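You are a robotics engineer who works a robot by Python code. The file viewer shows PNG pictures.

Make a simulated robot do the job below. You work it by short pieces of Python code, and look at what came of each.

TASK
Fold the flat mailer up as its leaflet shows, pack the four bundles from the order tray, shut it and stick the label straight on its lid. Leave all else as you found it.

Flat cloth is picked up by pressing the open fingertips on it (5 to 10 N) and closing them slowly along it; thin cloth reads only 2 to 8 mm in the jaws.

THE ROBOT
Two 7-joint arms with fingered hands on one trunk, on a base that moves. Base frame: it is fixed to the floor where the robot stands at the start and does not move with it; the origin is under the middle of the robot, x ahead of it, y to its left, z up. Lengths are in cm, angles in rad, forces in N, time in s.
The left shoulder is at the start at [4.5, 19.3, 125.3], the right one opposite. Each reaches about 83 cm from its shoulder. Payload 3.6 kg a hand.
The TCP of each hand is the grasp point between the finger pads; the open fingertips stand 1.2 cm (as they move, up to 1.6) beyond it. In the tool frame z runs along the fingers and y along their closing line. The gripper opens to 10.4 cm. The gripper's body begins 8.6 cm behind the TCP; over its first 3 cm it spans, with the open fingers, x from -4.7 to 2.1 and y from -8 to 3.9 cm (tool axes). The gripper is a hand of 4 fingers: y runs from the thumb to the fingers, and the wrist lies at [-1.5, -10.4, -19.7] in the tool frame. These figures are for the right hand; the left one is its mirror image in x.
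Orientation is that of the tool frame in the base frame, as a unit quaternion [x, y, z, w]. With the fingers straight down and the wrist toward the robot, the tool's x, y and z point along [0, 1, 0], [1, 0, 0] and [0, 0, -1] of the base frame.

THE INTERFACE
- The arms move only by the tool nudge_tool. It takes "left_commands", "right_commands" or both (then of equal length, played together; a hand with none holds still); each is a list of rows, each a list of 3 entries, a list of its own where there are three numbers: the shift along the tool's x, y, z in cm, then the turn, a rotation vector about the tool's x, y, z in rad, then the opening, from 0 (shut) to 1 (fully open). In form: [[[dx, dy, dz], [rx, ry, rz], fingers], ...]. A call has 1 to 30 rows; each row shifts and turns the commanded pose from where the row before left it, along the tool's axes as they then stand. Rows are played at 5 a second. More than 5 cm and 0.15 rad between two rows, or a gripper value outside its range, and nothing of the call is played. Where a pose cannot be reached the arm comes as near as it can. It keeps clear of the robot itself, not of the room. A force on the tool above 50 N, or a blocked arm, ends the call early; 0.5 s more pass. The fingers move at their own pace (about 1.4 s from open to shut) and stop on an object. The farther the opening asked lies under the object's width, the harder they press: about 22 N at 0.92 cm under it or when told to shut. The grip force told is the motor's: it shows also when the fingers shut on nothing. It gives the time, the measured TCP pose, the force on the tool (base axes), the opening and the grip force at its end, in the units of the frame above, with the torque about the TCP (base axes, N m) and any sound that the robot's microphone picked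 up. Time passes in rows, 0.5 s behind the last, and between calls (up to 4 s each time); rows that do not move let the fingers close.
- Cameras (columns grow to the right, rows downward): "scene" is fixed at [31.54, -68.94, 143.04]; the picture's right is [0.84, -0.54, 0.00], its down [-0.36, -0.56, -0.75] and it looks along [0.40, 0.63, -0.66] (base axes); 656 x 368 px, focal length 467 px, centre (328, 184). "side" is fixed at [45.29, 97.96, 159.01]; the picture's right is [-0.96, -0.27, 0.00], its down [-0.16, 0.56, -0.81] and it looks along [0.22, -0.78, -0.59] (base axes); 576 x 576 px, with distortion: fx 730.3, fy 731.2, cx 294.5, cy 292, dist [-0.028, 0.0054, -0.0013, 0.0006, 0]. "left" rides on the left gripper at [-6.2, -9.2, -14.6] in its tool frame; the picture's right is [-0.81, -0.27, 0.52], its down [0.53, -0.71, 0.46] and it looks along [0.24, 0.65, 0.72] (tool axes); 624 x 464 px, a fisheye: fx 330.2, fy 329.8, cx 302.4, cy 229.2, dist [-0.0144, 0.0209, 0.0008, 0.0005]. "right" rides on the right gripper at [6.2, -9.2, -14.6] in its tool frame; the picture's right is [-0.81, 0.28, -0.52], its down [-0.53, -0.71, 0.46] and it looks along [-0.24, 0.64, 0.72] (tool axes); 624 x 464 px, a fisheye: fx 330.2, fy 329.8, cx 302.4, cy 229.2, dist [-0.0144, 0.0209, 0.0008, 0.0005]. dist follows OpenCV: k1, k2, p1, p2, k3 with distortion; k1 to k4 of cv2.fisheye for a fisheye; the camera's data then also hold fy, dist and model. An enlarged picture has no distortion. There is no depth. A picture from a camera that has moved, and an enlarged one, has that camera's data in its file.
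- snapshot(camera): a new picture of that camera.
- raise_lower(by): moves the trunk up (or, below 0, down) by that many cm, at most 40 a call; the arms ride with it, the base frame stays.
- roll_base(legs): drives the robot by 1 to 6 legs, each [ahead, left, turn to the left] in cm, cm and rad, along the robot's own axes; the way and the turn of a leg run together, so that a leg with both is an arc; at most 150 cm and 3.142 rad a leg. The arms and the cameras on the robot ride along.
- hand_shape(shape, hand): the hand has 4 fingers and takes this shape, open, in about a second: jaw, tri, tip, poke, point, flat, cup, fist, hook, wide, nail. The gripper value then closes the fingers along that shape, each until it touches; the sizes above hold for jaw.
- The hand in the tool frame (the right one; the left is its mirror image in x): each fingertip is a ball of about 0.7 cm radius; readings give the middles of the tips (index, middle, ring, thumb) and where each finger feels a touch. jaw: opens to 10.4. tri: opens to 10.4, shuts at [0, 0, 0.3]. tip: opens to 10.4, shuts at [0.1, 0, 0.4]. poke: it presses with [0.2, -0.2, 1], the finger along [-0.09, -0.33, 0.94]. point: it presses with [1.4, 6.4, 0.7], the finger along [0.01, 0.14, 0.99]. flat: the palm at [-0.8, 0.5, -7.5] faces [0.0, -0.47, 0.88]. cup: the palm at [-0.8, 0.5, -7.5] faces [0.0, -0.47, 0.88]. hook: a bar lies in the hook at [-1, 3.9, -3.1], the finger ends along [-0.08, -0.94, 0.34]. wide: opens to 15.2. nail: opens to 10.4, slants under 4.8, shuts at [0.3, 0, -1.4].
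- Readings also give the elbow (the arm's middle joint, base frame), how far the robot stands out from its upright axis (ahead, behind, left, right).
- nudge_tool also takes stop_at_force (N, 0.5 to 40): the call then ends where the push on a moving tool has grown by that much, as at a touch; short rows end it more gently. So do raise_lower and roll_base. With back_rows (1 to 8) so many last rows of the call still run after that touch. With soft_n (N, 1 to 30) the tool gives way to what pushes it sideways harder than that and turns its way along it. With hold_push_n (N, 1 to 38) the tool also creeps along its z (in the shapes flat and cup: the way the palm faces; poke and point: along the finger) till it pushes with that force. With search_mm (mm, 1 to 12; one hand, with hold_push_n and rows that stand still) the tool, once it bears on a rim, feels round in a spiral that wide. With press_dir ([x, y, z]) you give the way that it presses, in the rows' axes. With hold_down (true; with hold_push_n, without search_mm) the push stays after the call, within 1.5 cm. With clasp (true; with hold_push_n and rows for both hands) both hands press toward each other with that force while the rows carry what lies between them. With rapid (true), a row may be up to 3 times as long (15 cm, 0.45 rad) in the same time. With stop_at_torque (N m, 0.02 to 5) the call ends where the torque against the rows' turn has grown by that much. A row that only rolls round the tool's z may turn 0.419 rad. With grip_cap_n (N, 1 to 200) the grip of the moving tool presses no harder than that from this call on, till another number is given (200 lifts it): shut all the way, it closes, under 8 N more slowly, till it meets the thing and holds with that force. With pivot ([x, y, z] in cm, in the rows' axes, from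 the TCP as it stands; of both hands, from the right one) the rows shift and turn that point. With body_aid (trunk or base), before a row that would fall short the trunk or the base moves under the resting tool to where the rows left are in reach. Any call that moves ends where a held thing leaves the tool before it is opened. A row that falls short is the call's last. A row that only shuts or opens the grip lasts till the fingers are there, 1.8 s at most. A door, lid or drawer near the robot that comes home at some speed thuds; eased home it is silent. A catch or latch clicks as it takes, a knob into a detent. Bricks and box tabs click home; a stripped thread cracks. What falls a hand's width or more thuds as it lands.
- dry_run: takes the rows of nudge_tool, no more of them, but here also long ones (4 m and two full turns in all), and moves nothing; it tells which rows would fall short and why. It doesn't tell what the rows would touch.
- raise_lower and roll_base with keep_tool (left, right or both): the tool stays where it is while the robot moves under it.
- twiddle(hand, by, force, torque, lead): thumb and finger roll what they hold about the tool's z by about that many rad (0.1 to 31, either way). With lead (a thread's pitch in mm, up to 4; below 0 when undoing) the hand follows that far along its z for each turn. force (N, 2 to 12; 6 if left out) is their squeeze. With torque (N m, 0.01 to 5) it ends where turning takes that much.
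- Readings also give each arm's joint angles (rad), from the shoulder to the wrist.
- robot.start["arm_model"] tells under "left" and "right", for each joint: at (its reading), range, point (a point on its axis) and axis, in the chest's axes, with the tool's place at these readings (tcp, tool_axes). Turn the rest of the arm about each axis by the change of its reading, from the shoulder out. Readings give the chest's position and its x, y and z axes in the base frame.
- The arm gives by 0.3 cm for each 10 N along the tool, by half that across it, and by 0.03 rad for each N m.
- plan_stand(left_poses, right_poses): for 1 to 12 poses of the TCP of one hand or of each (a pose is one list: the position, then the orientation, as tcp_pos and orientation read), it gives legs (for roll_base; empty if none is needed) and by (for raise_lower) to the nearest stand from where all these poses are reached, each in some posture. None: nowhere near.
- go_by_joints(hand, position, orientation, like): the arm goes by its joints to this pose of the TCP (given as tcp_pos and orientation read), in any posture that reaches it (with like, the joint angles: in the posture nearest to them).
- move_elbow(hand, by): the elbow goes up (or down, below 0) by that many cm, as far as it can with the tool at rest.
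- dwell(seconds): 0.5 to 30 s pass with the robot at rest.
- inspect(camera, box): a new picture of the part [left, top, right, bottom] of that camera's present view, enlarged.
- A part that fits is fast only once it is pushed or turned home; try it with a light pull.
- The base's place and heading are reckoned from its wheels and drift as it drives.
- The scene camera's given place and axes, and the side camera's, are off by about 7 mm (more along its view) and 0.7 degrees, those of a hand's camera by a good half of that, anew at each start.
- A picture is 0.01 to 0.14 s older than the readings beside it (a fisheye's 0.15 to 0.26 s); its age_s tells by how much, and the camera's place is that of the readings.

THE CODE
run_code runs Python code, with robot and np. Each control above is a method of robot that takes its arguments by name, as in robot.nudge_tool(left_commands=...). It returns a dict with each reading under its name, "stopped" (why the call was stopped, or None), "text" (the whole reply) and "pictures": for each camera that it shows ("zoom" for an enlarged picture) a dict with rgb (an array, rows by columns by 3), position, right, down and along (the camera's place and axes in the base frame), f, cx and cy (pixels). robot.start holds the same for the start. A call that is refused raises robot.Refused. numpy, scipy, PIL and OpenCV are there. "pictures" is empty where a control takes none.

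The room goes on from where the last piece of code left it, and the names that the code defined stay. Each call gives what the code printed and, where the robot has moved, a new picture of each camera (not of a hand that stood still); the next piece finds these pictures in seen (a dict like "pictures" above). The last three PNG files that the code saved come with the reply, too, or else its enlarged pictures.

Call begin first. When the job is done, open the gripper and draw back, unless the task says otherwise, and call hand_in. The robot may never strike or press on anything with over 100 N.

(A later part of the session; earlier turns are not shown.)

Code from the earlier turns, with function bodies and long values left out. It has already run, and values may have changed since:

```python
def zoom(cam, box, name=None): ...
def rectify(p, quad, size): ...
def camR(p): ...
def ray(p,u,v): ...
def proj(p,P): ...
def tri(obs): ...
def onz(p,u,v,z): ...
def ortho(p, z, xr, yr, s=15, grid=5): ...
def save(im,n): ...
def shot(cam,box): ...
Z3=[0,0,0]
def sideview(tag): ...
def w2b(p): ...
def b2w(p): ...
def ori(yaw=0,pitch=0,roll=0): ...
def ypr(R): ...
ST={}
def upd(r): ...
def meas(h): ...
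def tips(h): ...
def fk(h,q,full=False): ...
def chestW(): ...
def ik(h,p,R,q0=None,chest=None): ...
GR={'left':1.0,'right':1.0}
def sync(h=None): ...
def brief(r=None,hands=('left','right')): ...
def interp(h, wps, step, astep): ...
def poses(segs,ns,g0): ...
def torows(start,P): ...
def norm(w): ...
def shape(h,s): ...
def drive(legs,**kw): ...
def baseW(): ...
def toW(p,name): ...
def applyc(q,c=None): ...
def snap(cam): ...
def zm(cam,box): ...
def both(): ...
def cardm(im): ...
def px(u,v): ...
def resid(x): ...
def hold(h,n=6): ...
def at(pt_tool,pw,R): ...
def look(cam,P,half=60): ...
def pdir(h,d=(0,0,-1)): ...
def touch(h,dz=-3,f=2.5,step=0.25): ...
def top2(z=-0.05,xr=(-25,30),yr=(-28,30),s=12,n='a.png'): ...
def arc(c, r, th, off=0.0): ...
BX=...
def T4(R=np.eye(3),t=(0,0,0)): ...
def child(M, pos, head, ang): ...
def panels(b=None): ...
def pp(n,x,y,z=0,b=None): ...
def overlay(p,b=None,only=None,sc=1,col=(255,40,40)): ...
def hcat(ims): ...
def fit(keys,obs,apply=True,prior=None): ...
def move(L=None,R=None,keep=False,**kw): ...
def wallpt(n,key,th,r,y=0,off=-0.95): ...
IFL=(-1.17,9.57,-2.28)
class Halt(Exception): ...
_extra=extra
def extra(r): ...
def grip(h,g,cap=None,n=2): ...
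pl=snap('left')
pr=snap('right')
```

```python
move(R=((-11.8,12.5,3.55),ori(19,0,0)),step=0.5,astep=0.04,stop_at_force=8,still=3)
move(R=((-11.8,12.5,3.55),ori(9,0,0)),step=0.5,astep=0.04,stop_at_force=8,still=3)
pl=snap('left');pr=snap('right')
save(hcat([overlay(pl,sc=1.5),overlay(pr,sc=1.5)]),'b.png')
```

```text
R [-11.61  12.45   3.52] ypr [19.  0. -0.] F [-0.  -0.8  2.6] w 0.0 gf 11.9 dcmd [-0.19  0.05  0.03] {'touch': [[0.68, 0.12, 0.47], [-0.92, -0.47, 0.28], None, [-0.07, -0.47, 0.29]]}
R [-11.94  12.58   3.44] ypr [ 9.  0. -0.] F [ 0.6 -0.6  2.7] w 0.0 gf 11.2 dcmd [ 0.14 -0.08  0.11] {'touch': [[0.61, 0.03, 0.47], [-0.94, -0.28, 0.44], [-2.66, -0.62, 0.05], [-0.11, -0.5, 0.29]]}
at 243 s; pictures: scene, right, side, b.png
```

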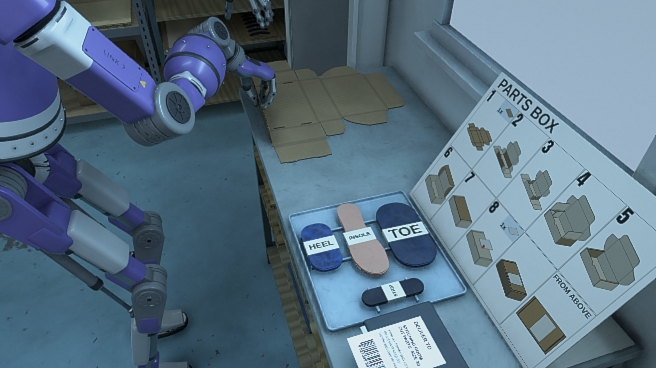

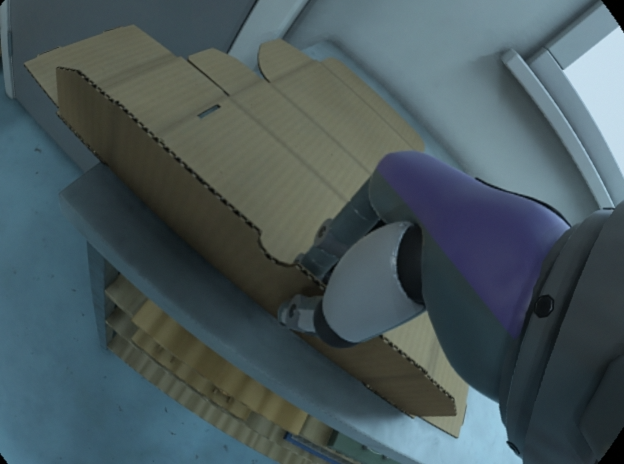

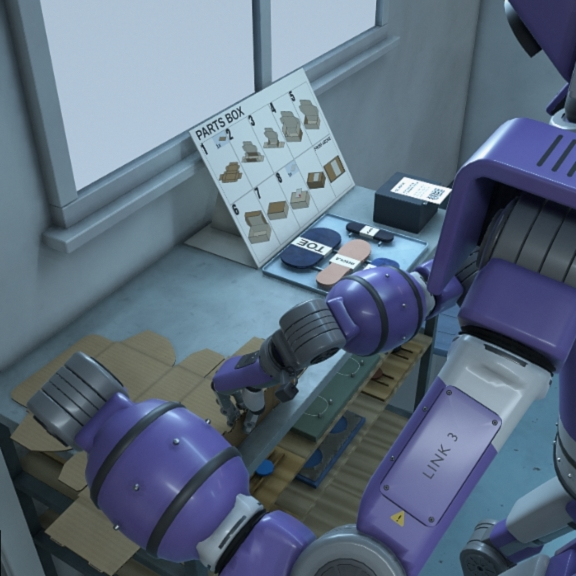

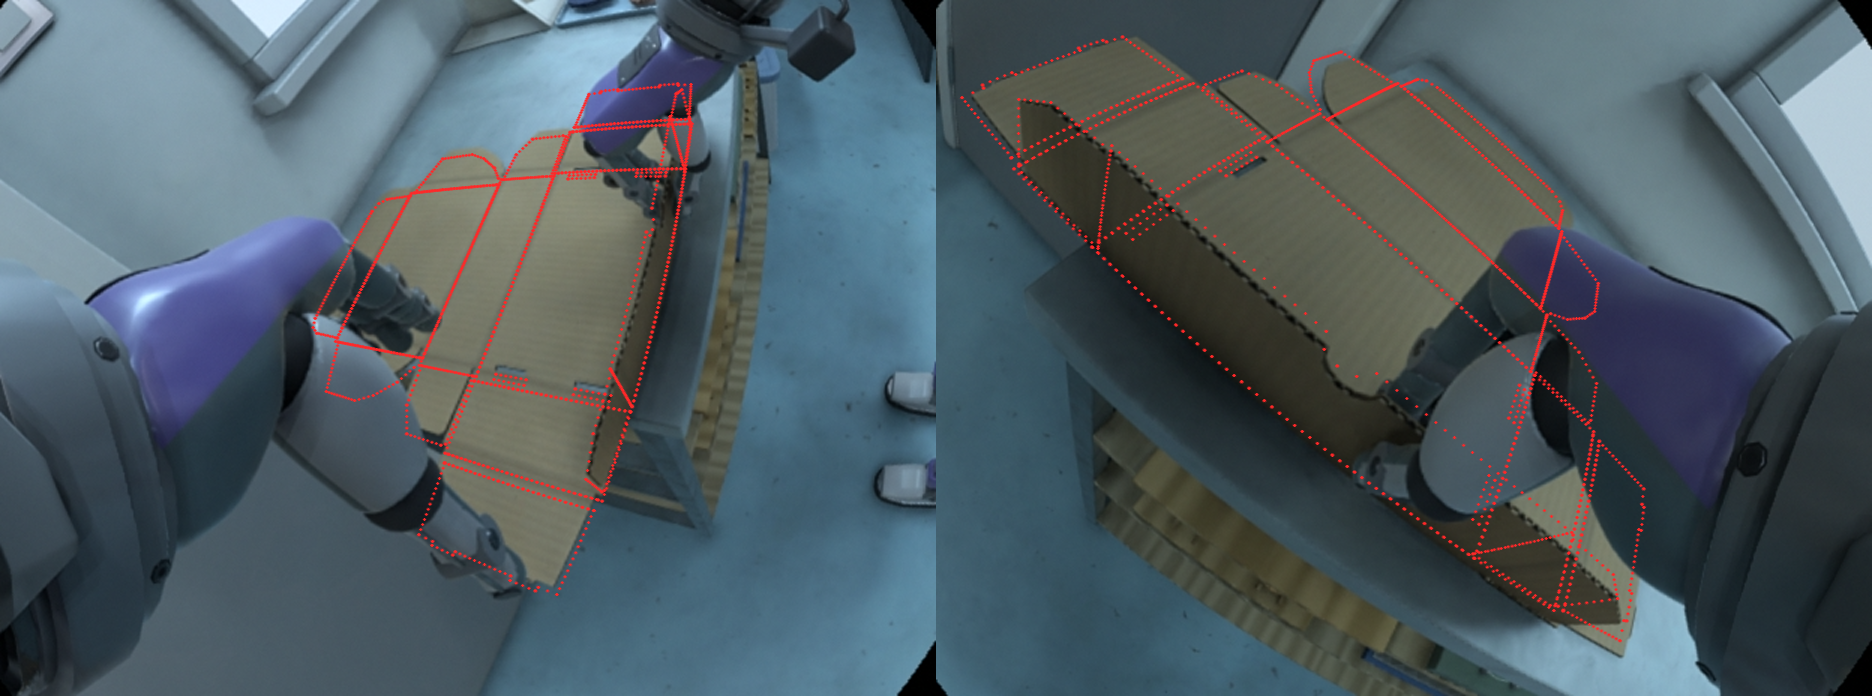

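```python
grip('right',0.45)
move(R=((-8,14,11),ori(12,0,0)))
drive([[0,22,0],[8,0,0]],keep_tool='right'); print(baseW())
brief()
r=upd(robot.raise_lower(by=-7,keep_tool='both')); extra(r); sync(); brief(); print(chestW()[0],ST['chest axes'],ST['stands out'],ST['right_joint angles'],b2w(ST['right_elbow']),b2w(ST['left_elbow']))
```

```text
R [-11.78  12.5    3.47] ypr [ 9.  0. -0.] F [ 0.3 -0.   0.8] w 4.7 gf 0.1 dcmd [-0.02  0.    0.08] 
R [-7.97 13.85 11.05] ypr [12.  0. -0.] F [-0.6  0.   0.5] w 4.71 gf 0.0 dcmd [-0.03  0.15 -0.05] 
[42.22, 44.74, -0.265] None
(array([-46.42,  21.27]), 0.0015000000000000013)
L [-2.13 56.3  16.07] ypr [-45.  -0.  -0.] F [-0.5  0.3 -0.4] w 9.95 gf 0.0 dcmd [0. 0. 0.] 
R [-8.01 13.93 10.97] ypr [12.  0. -0.] F [-1.2  0.2  0.1] w 4.71 gf 0.0 dcmd [0. 0. 0.] 
L [-2.13 56.36 16.12] ypr [-45.   0.  -0.] F [-0.6 -0.4 -0.3] w 9.95 gf 0.1 dcmd [0. 0. 0.] 
R [-8.08 13.93 11.04] ypr [12.  0. -0.] F [-0.5 -1.  -0.4] w 4.71 gf 0.0 dcmd [0. 0. 0.] 
[-41.18  21.3   42.13] [[0.8545, -0.2367, -0.4625], [0.2669, 0.9637, 0.0], [0.4457, -0.1234, 0.8866]] [51.6, 26.0, 53.9, 44.2] [1.016, 0.67, -0.965, 2.471, 0.328, -1.717, 1.004] [-25.03 -15.3   19.86] [-35.15  66.59  24.42]
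at 255 s; pictures: scene, right, left, side
```

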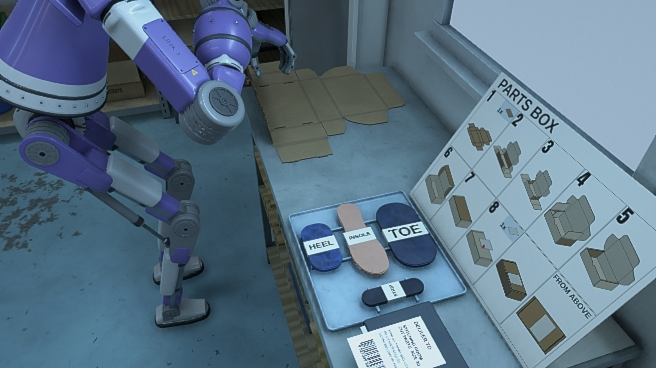

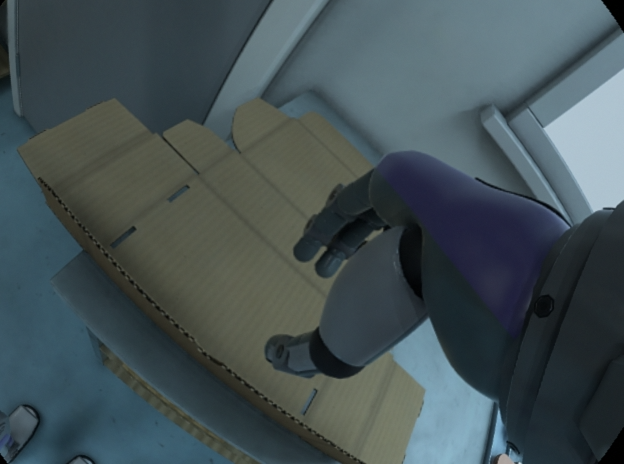

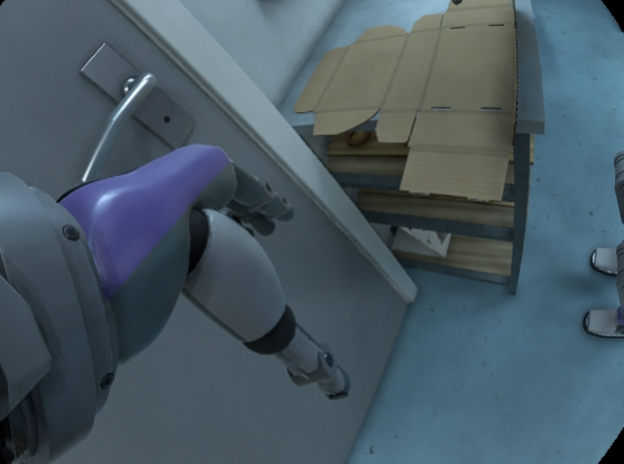

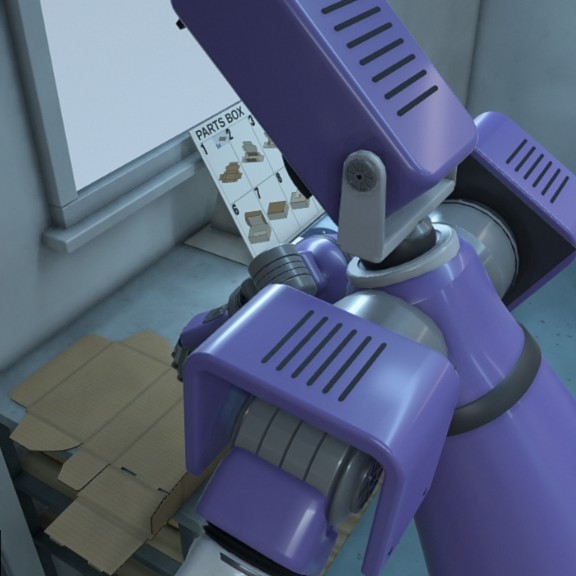

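```python
move(L=((-4,44,14),ori(-55,0,0)),still=2)
pl=snap('left');pr=snap('right')
pd=zm('side',[0,320,240,560]); ps=zm('scene',[240,50,440,170])
xr=(-18,28);yr=(-10,42)
save(np.vstack([hcat([ortho(pl,-0.1,xr,yr,16),ortho(pr,-0.1,xr,yr,16)]),hcat([ortho(pd,-0.05,xr,yr,16),ortho(ps,-0.05,xr,yr,16)])]),'a.png')
```

```text
L [-3.91 44.02 13.93] ypr [-55.  -0.   0.] F [-0.3 -0.2  0.4] w 9.95 gf 0.1 dcmd [-0.09 -0.02  0.07]
at 256 s; pictures: scene, left, side, a.png
```

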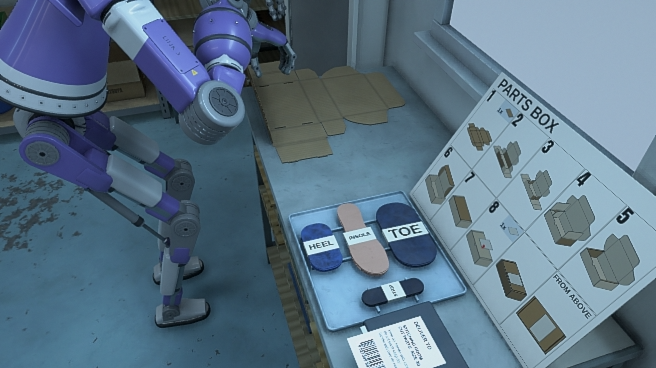

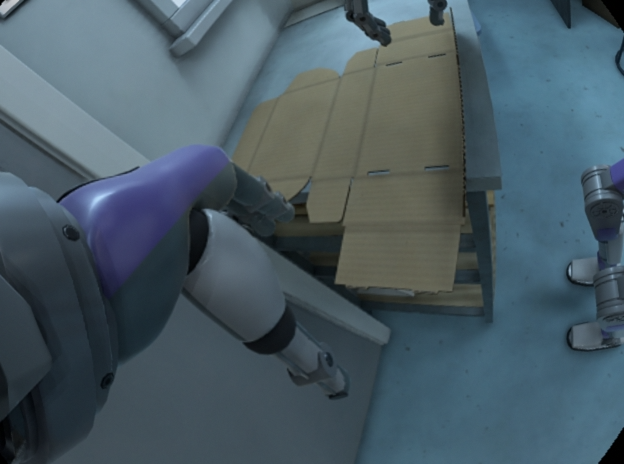

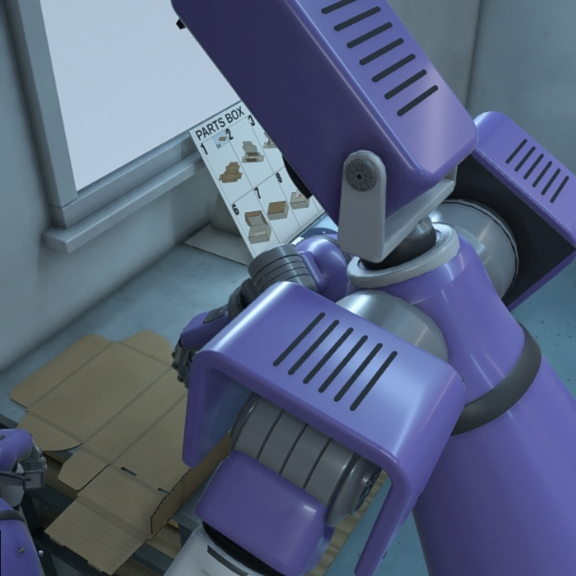

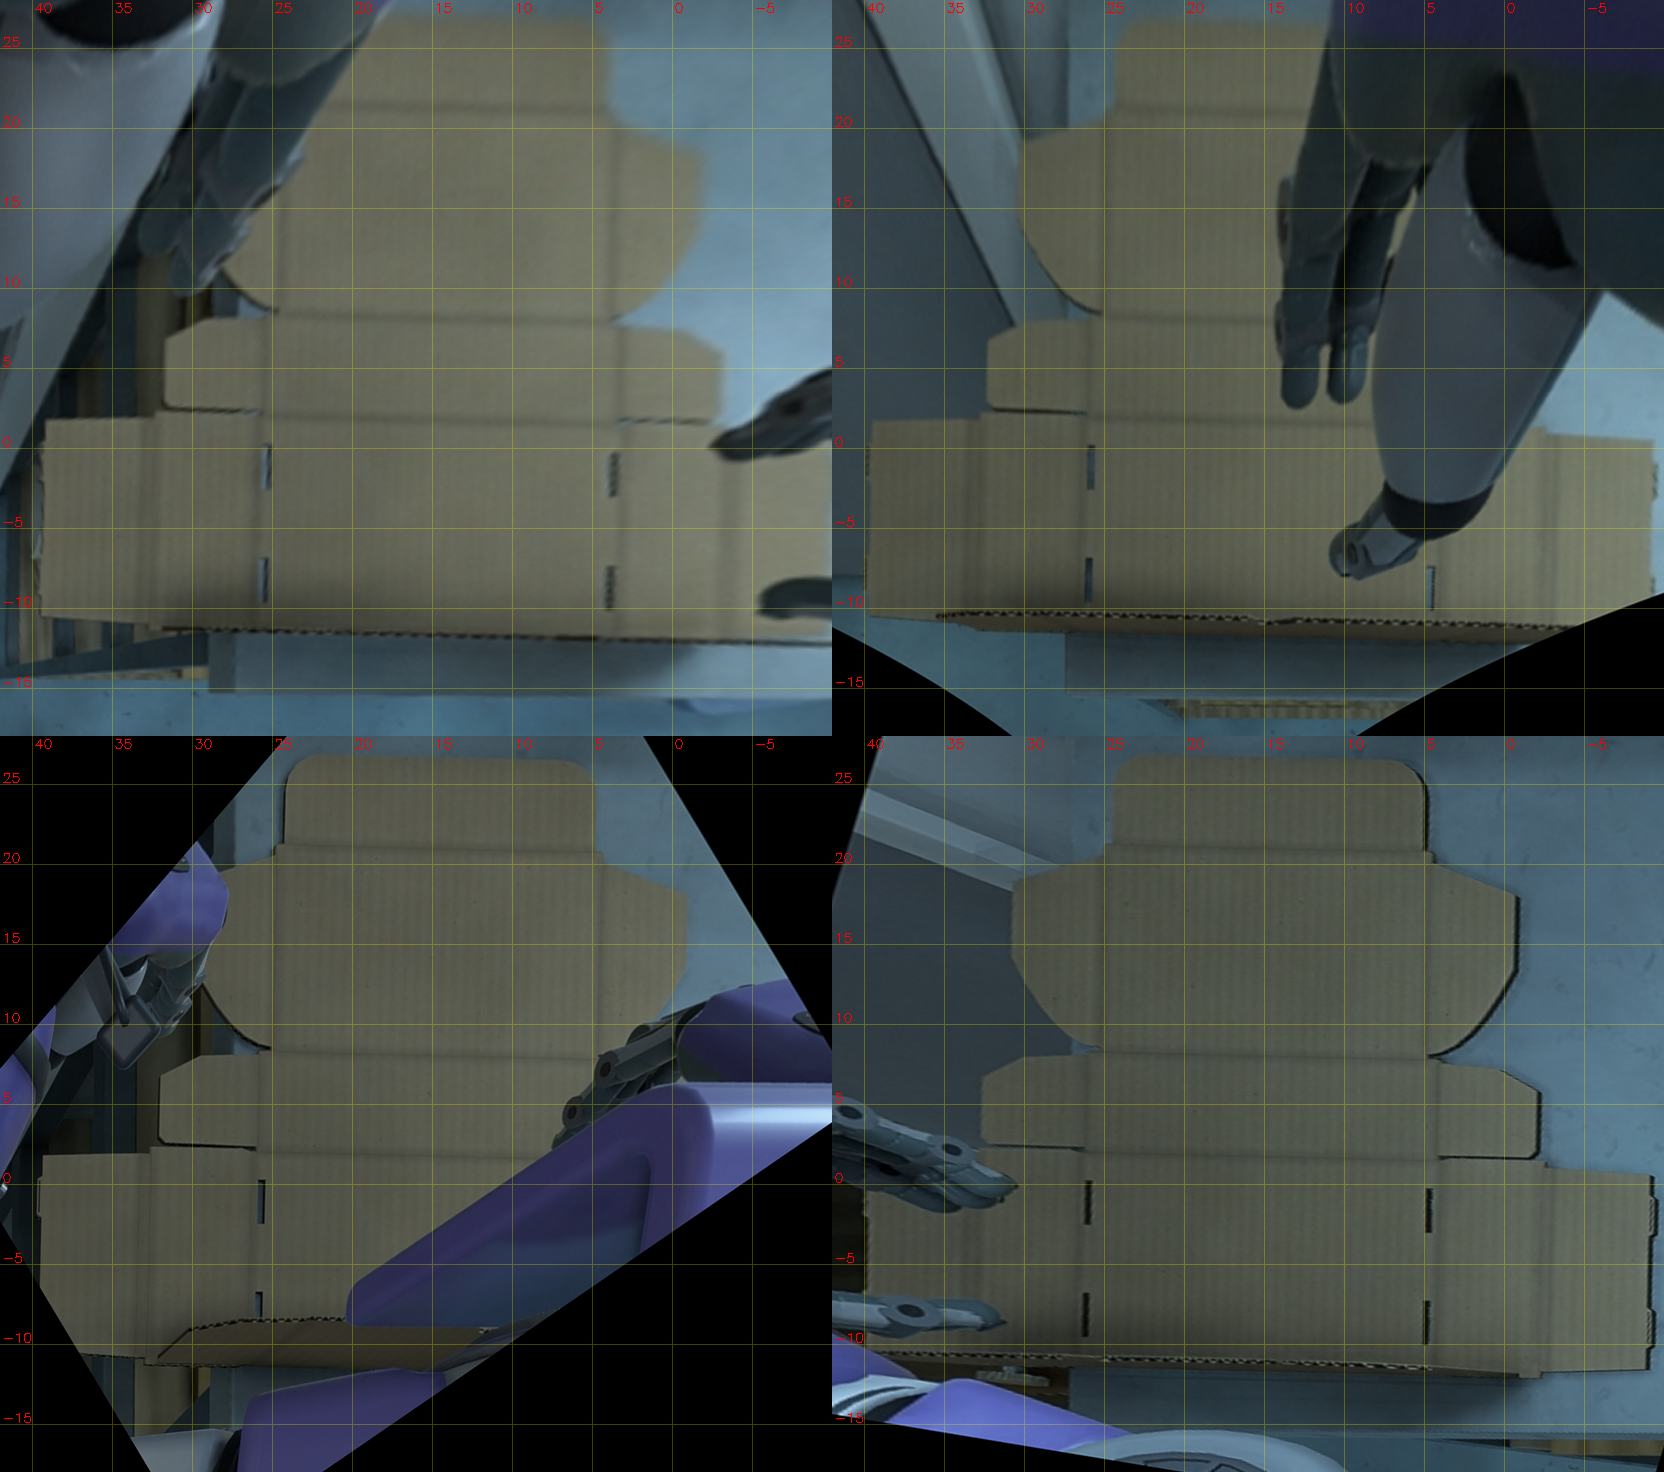

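```python
BX.update(u=-4.85,v=15.25,yaw=-1.3,F=90)
Rr=ori(0,4,0)
move(R=[((-12.2,19.5,9),Rr,0.8),((-12.2,19.5,2.2),Rr)],step=1.2,stop_at_force=4)
touch('right',-2); print(tips('right'))
hold('right',20)
shape('left','flat'); print(ST['left_fingertips'])
Rl=ori(-75,20,0)
def lidpose(th,x,y,yaw,pt=20,off=-1.0):
    Rl=ori(yaw,pt,0); return (at(IFL,pp('lid',x,y,off,{'B':th}),Rl),Rl)
pre=[(at(IFL,(11,38,10),Rl),Rl),(at(IFL,(14.0,33.5,-2.0),Rl),Rl)]
lp=[lidpose(0,6,13.9,-75,off=-1.9),lidpose(10,5.8,13.9,-75),lidpose(20,5.5,13,-75),lidpose(30,5.2,12,-80),lidpose(45,5,11.7,-85),lidpose(60,5,11.7,-90),lidpose(75,5,11.7,-95),lidpose(90,5,11.7,-100),lidpose(105,5,11.7,-105),lidpose(120,5,11.7,-105),lidpose(132,5,11.7,-105)]
move(L=pre+lp,dry=True)
```

```text
R [-12.19  19.5    2.23] ypr [ 0.  4. -0.] F [-0.4 -0.2 -0.4] w 8.27 gf 0.1 dcmd [-0.01  0.   -0.03] 
  >> stopped in row 8 (right hand): the force on the tool changed by as much as was asked; the commanded pose now lies on the row's line, as far along as the tool got
STOPPED: stopped in row 8 (right hand): the force on the tool changed by as much as was asked; the commanded pose now lies on the row's line, as far along as the tool got
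R [-12.14  19.59   0.83] ypr [-0.  4. -0.] F [-0.8 -0.7 -0.2] w 8.27 gf 0.1 dcmd [0. 0. 0.] 
[[ -7.25  20.22   0.83]
 [ -7.18  18.5    0.8 ]
 [ -7.22  16.88   1.2 ]
 [-17.15  19.56   0.16]]
R [-11.85  19.76   0.6 ] ypr [-0.  6.  0.] F [-2.4 -1.1 15.1] w 8.18 gf 0.1 dcmd [0. 0. 0.] {'touch': [None, [-1.04, 4.84, 1.01], None, None]}
[[-1.08, 9.16, -1.82], [1.11, 10.38, -1.58], [3.16, 9.08, -1.67], [-4.87, 5.16, -4.43]]
left hand would fall short: row 12, 13 (row 12: the arm is stretched; short by 1.4 cm and 0.0 rad; another posture of the arm reaches the last pose; with body_aid the robot looks for a place from which the rows are in reach)
left fingertips at the last pose, as now bent (base frame): [[84.3, 39.4, 84.5], [85.5, 37.2, 84.7], [88.0, 37.3, 84.4], [83.4, 45.3, 85.6]]
at 267 s; pictures: scene, right, left, side
```

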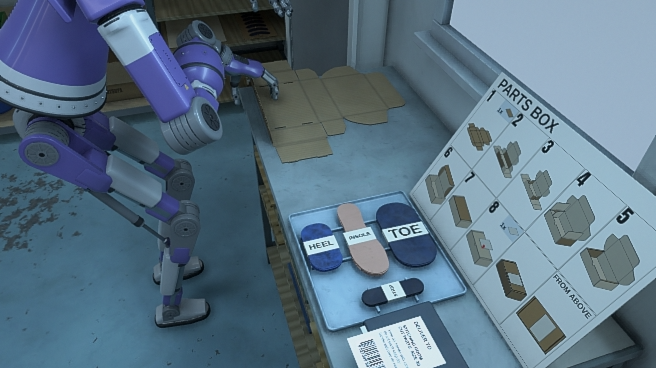

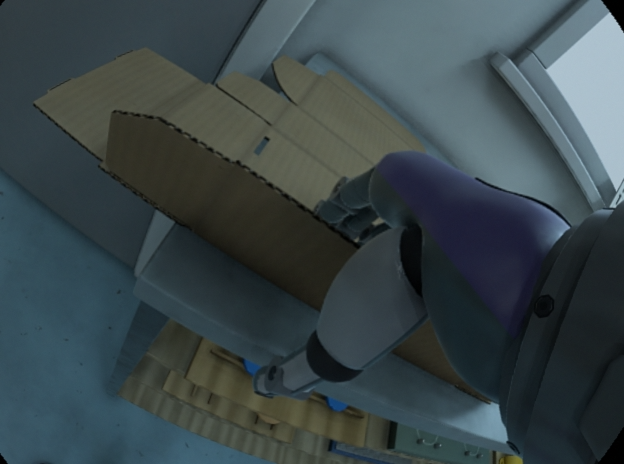

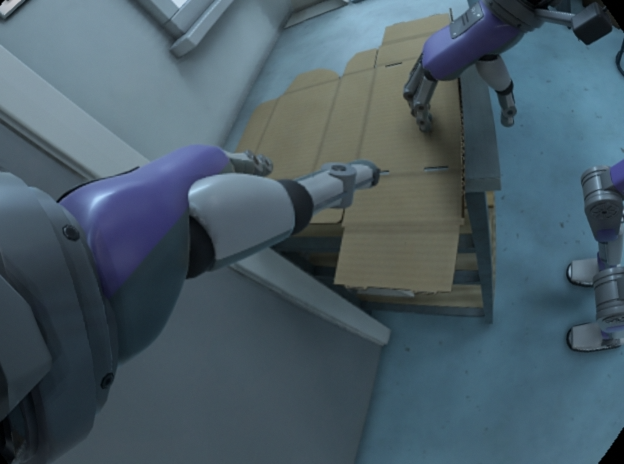

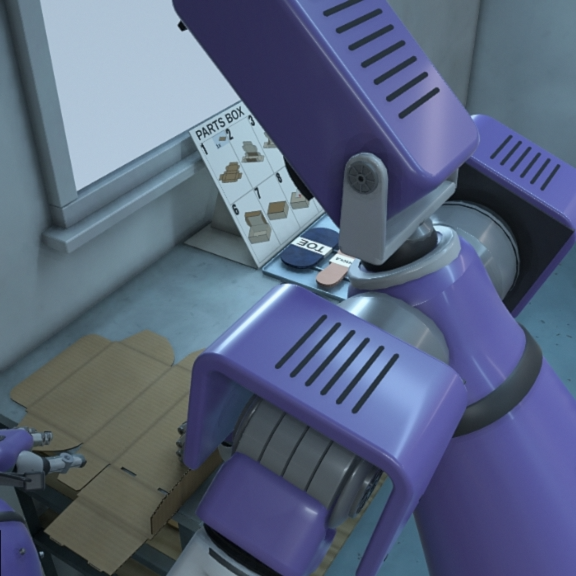

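```python
IFL=(-1.1,9.3,-2.0)
Rl=ori(-66,21,0)
pre=[(at(IFL,(10,36,10),Rl),Rl),(at(IFL,(13.5,32.5,3.0),Rl),Rl),(at(IFL,(14.0,32.5,-2.0),Rl),Rl)]
lp[0]=lidpose(0,6.2,13.9,-66,21,off=-1.9); lp[1]=lidpose(10,6.0,13.9,-68); lp[2]=lidpose(20,5.7,13,-72); lp[3]=lidpose(30,5.3,12,-77)
r=move(L=pre+lp,dry=True)
if 'every row' in r['text']:
    move(L=pre,step=1.5,stop_at_force=5); print(tips('left'))
    r=move(L=lp[0],step=0.5,stop_at_force=4); print(tips('left'))
    if not r['stopped']: move(L=lp[1],step=0.5,stop_at_force=6,still=3)
    brief()
    save(hcat([zm('side',[0,320,240,560])['rgb'],overlay(snap('right'),dict(B=8),sc=1.25)]),'a.png')
```

```text
every row is in reach
left fingertips at the last pose, as now bent (base frame): [[84.3, 39.4, 84.5], [85.5, 37.2, 84.7], [88.0, 37.3, 84.4], [83.4, 45.3, 85.6]]
L [11.89 40.52 -7.42] ypr [-66.  21.   0.] F [ 0.3  0.3 -0.3] w 0.0 gf 0.0 dcmd [-0.12 -0.3   0.22] 
[[14.11 33.02 -2.53]
 [16.67 32.52 -1.9 ]
 [18.23 34.35 -1.79]
 [ 9.68 35.58 -1.12]]
L [12.27 36.42 -7.23] ypr [-66.  21.   0.] F [-0.3  0.6 -0.8] w 0.0 gf 0.0 dcmd [ 0.1   0.02 -0.05] 
[[14.59 28.74 -1.98]
 [17.07 28.42 -1.73]
 [18.63 30.24 -1.62]
 [10.08 31.47 -0.94]]
L [12.31 36.42 -4.08] ypr [-68.  20.   0.] F [ 0.2  1.1 -1.3] w 0.0 gf 0.1 dcmd [ 0.09  0.18 -0.01] {'touch': [None, [0.8, 9.04, -4.26], None, None]}
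L [12.31 36.42 -4.08] ypr [-68.  20.   0.] F [ 0.2  1.1 -1.3] w 0.0 gf 0.1 dcmd [ 0.09  0.18 -0.01] {'touch': [None, [0.8, 9.04, -4.26], None, None]}
R [-11.81  19.74   0.66] ypr [-0.  6. -0.] F [-4.5 -1.2 20.2] w 8.24 gf 0.0 dcmd [-0.04  0.02 -0.06] {'touch': [None, [-1.01, 5.0, 1.17], None, None]}
at 285 s; pictures: scene, left, side, a.png
```

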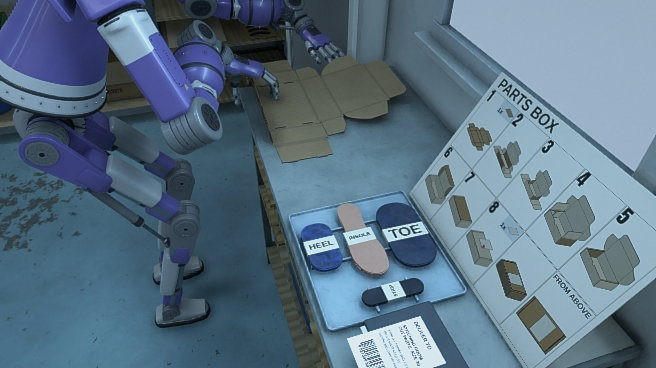

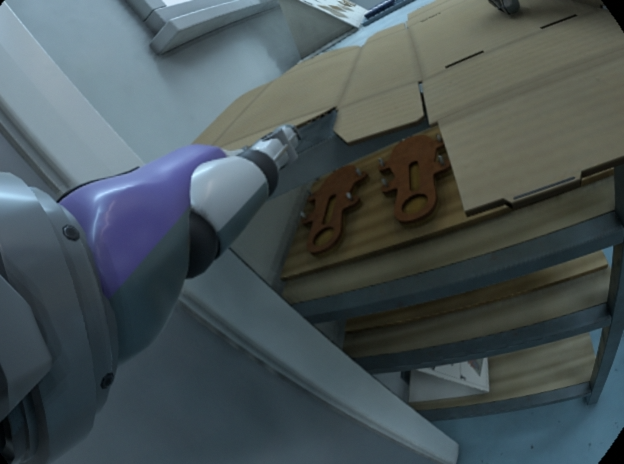

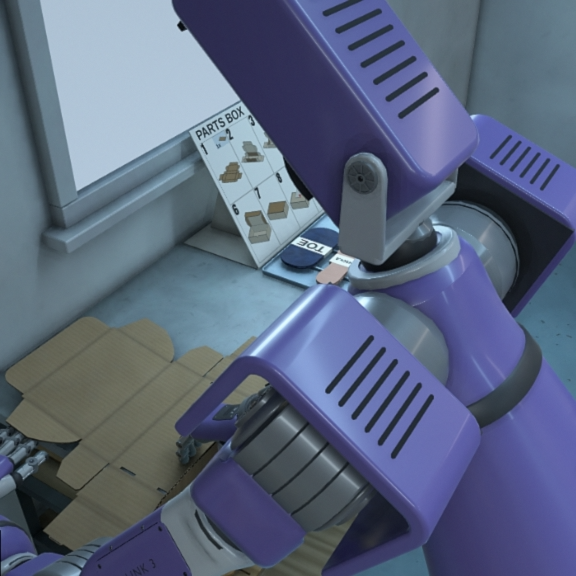

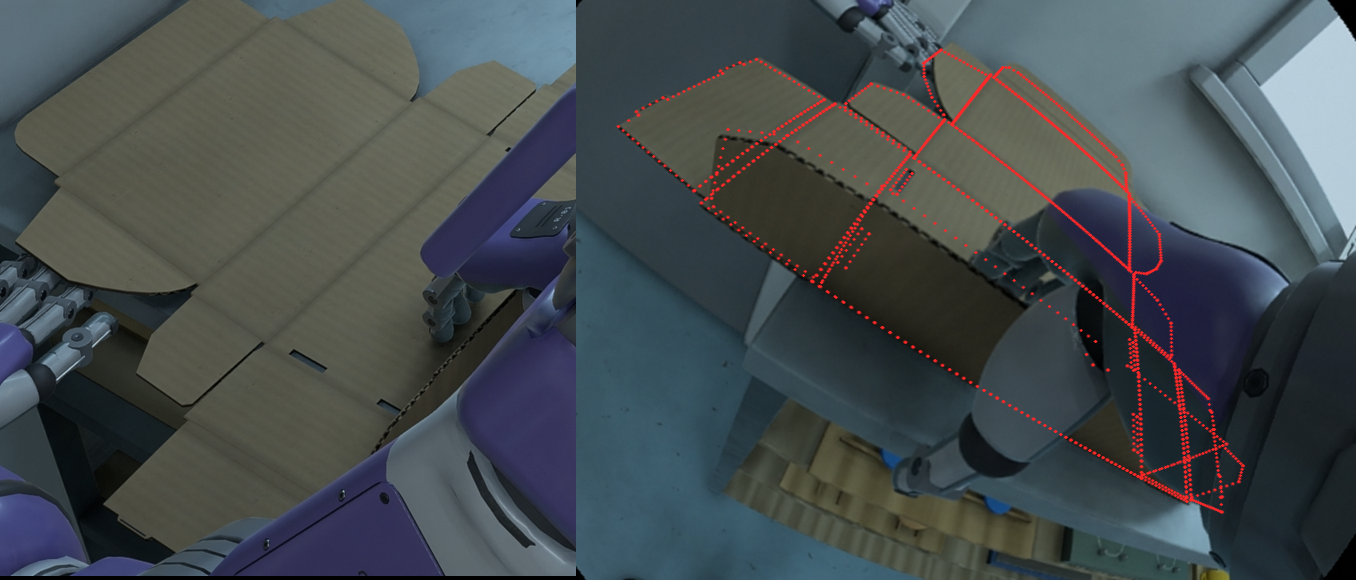

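```python
for w in lp[2:6]:
    r=move(L=w,step=0.6,astep=0.05,stop_at_force=7,still=2)
    if r['stopped']: break
brief()
save(hcat([overlay(zm('side',[0,290,270,560]),dict(B=55,lid=8)),overlay(snap('right'),dict(B=55,lid=8),sc=1.25),overlay(zm('scene',[220,20,440,170]),dict(B=55,lid=8))]),'a.png')
```

```text
L [12.25 35.75 -2.23] ypr [-72.  20.   0.] F [-0.1  1.9 -2.4] w 9.59 gf 0.3 dcmd [0.02 0.09 0.15] {'touch': [[-1.57, 9.26, -4.51], None, None, None]}
L [11.94 35.06 -0.18] ypr [-76.  20.  -0.] F [ 3.   4.3 -1.6] w 0.01 gf 0.0 dcmd [-0.06 -0.11 -0.13] {'touch': [[-1.56, 10.29, -2.29], None, None, None]}
L [11.32 35.06  1.8 ] ypr [-84.  20.  -0.] F [ 3.   4.  -0.8] w 9.61 gf 0.2 dcmd [-0.11 -0.18 -0.11] {'touch': [[-1.7, 10.39, -2.35], None, None, None]}
L [ 9.75 34.76  3.76] ypr [-90.  20.  -0.] F [ 2.2  3.4 -1.6] w 9.61 gf 0.1 dcmd [-0.    0.1  -0.07] {'touch': [[-1.64, 10.27, -2.28], None, None, None]}
L [ 9.75 34.76  3.76] ypr [-90.  20.  -0.] F [ 2.2  3.4 -1.6] w 9.61 gf 0.1 dcmd [-0.    0.1  -0.07] {'touch': [[-1.64, 10.27, -2.28], None, None, None]}
R [-11.77  19.58   0.61] ypr [-0.  6. -0.] F [-1.5 -2.8 19.7] w 8.25 gf 0.0 dcmd [-0.08  0.18 -0.01] {'touch': [None, [-0.87, 4.95, 1.24], None, None]}
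at 293 s; pictures: scene, left, side
```

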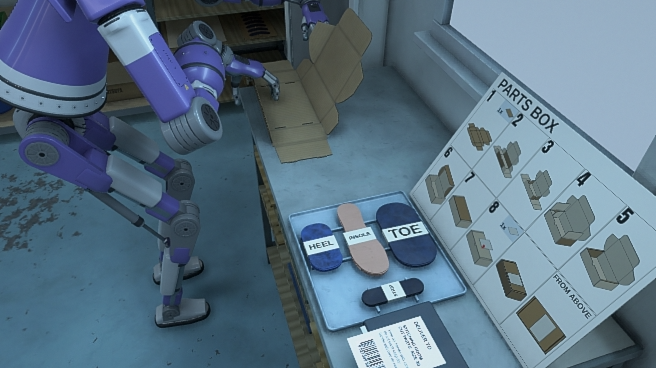

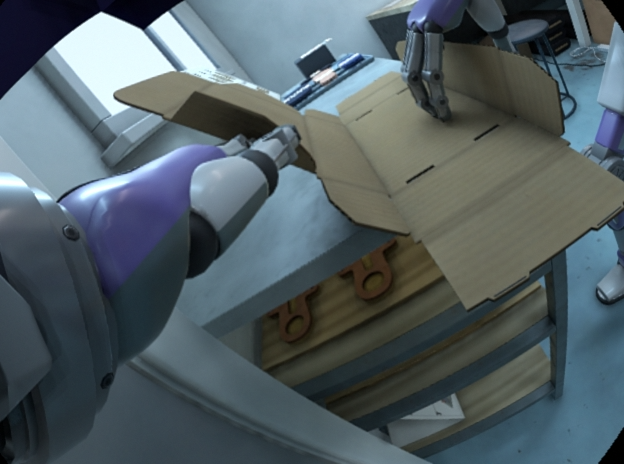

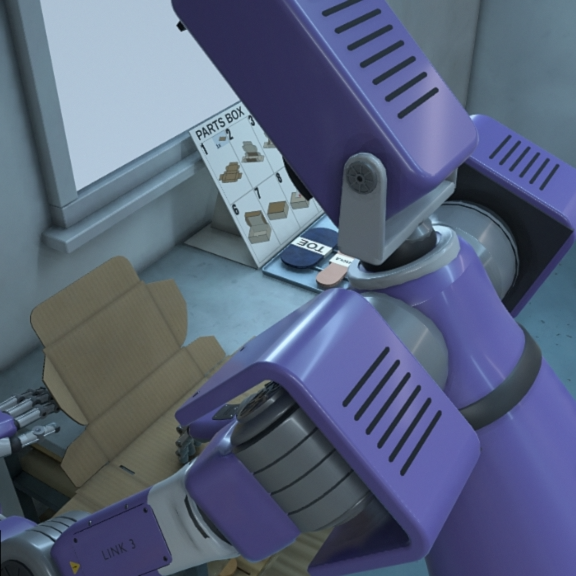

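View /workdir/runs/start0/a.png

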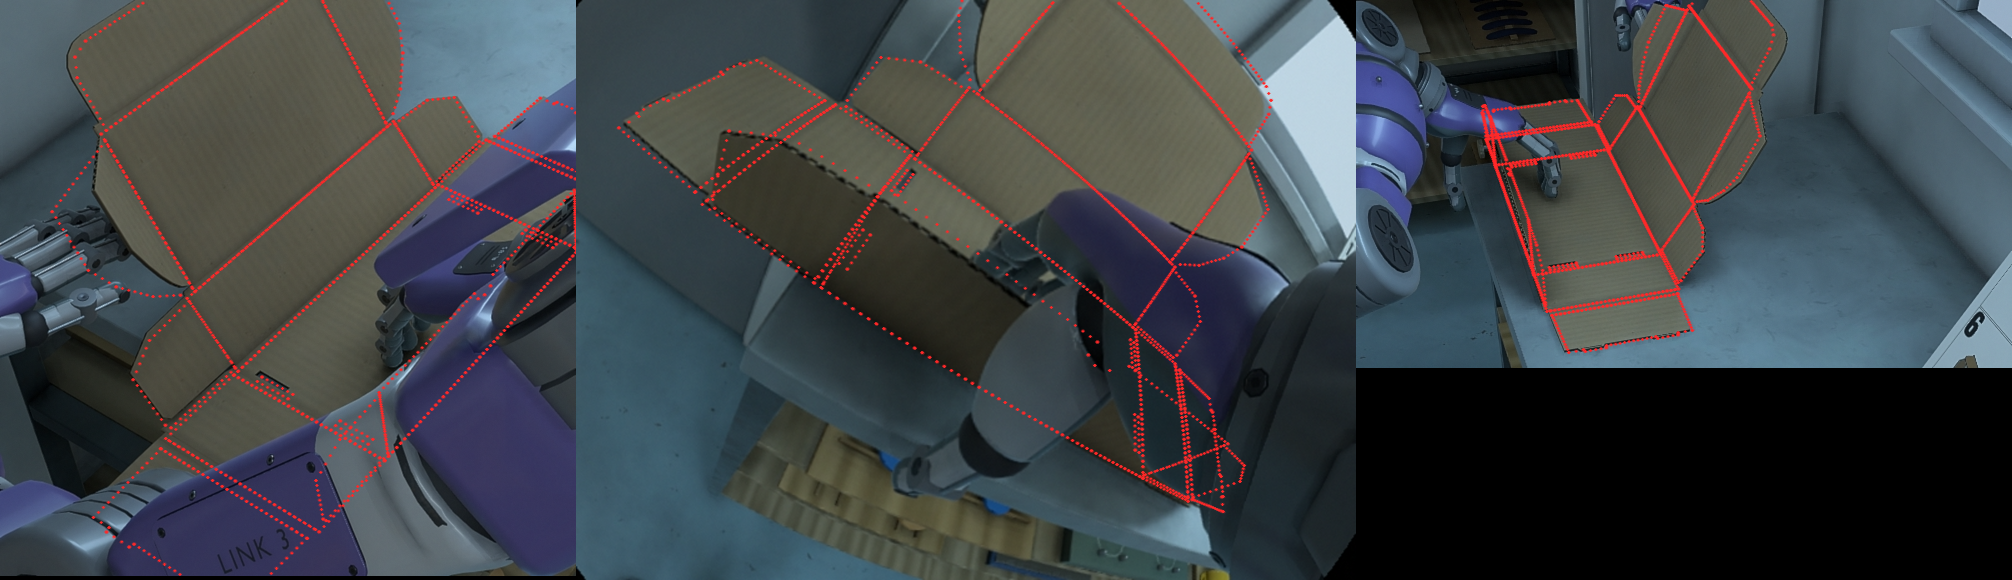

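```python
move(L=[lidpose(45,5,12,-85),lidpose(25,5,12,-78),lidpose(14,4.5,12,-76)],step=0.7,astep=0.05,stop_at_force=7,still=2)
save(hcat([zm('side',[0,290,270,560])['rgb'],snap('left')['rgb']]),'a.png')
```

```text
L [11.84 34.77 -3.72] ypr [-76.  20.   0.] F [-0.2  0.2  0. ] w 0.01 gf 0.1 dcmd [0.07 0.17 0.12]
at 297 s; pictures: scene, left, side, a.png
```

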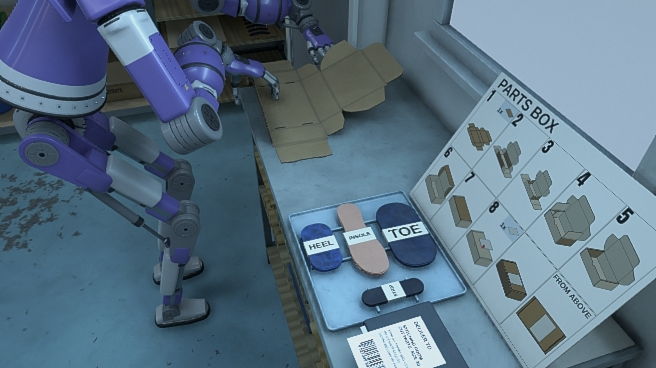

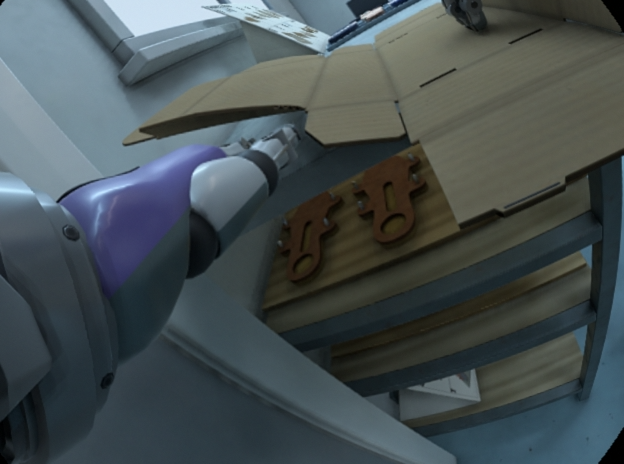

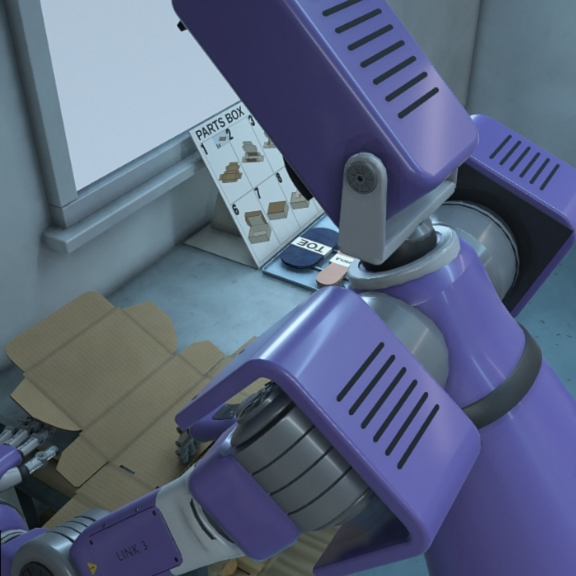

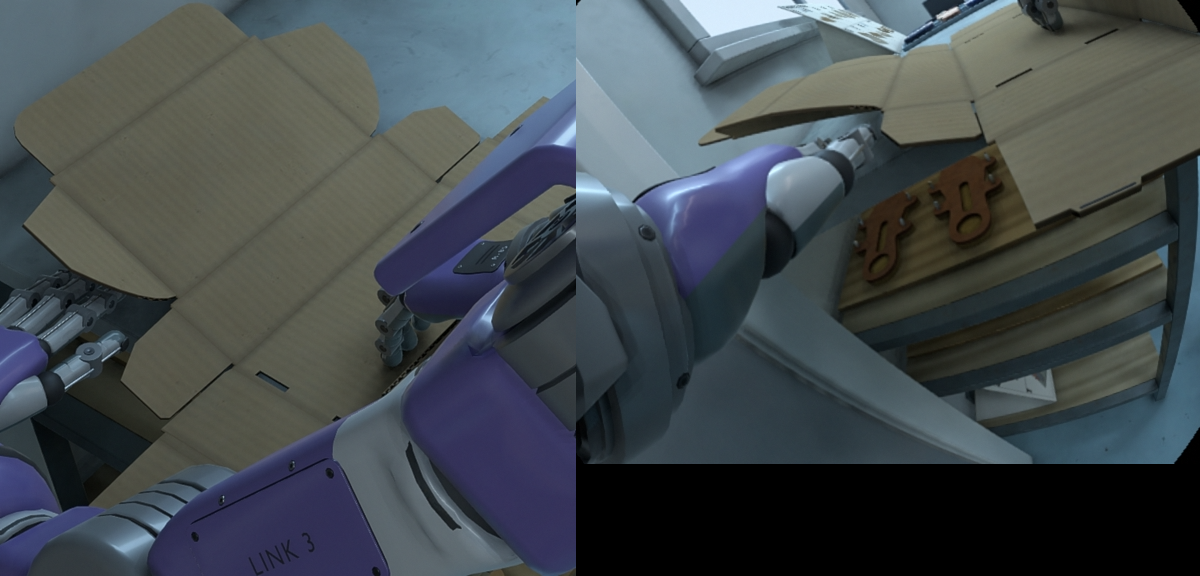

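```python
move(L=[lidpose(14,5.6,12,-76),lidpose(14,5.6,9.4,-76)],step=0.6,astep=0.05,stop_at_force=5)
lp=[lidpose(28,5.2,9.4,-80),lidpose(45,4.3,9.4,-86),lidpose(60,3.4,9.4,-92),lidpose(75,2.6,9.4,-97),lidpose(90,1.8,9.4,-102),lidpose(105,1.1,9.4,-105),lidpose(115,0.7,9.4,-105),lidpose(125,0.4,9.4,-105)]
for w in lp[:5]:
    r=move(L=w,step=0.6,astep=0.05,stop_at_force=7,still=2)
    if r['stopped']: break
brief()
def views(b=None,n='a.png',cams=('side','right','scene')):
    out=[]
    c=pp('base',0,0,7)
    for cam in cams:
        if cam=='side': p=look('side',c,130)
        elif cam=='scene': p=look('scene',c,70)
        else: p=snap(cam)
        im=overlay(p,b,sc=1.25 if cam in('left','right') else (1.55 if cam=='scene' else 1)) if b!='none' else p['rgb']
        if cam=='scene': w=im.shape[1]; im=im[:,int(w*0.17):int(w*0.83)]
        out.append(im)
    save(hcat(out),n)
views(dict(B=88,lid=3),'v1.png')
```

```text
L [12.8  32.5  -3.12] ypr [-76.  20.  -0.] F [ 0.3 -1.   0.2] w 0.01 gf 0.1 dcmd [ 0.11 -0.19 -0.21] 
L [12.22 32.28 -0.79] ypr [-80.  20.   0.] F [-0.3  0.6 -1.3] w 0.01 gf 0.1 dcmd [0.1  0.1  0.07] {'touch': [None, None, None, [-4.41, 6.17, -4.93]]}
L [10.78 32.33  1.5 ] ypr [-86.  20.   0.] F [ 1.4  1.4 -1.9] w 9.61 gf 0.0 dcmd [-0.03  0.09  0.05] {'touch': [[-1.68, 8.97, -3.8], None, None, [-4.21, 6.32, -4.81]]}
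L [ 9.04 32.31  2.53] ypr [-92.  20.   0.] F [ 2.1  1.3 -1.3] w 9.61 gf 0.0 dcmd [0.07 0.07 0.13] {'touch': [[-1.69, 9.19, -3.47], None, None, [-3.96, 6.1, -4.82]]}
L [ 7.56 32.15  3.03] ypr [-96.  20.   0.] F [ 2.9  0.4 -1.2] w 0.0 gf 0.1 dcmd [-0.21  0.14  0.07] {'touch': [[-1.82, 9.51, -2.61], None, None, [-3.9, 6.09, -4.91]]}
L [ 5.89 32.25  2.81] ypr [-101.   20.   -0.] F [ 2.3  1.3 -2.2] w 0.0 gf 0.0 dcmd [-0.13 -0.13  0.05] {'touch': [[-1.83, 10.57, -3.45], None, None, [-3.99, 6.19, -4.99]]}
L [ 5.89 32.25  2.81] ypr [-101.   20.   -0.] F [ 2.3  1.3 -2.2] w 0.0 gf 0.0 dcmd [-0.13 -0.13  0.05] {'touch': [[-1.83, 10.57, -3.45], None, None, [-3.99, 6.19, -4.99]]}
R [-11.69  19.65   0.57] ypr [-0.  6. -0.] F [-1.4 -2.2 20.4] w 8.25 gf 0.0 dcmd [-0.16  0.11  0.03] {'touch': [None, [-0.96, 4.99, 1.11], None, None]}
at 308 s; pictures: scene, left, side
```

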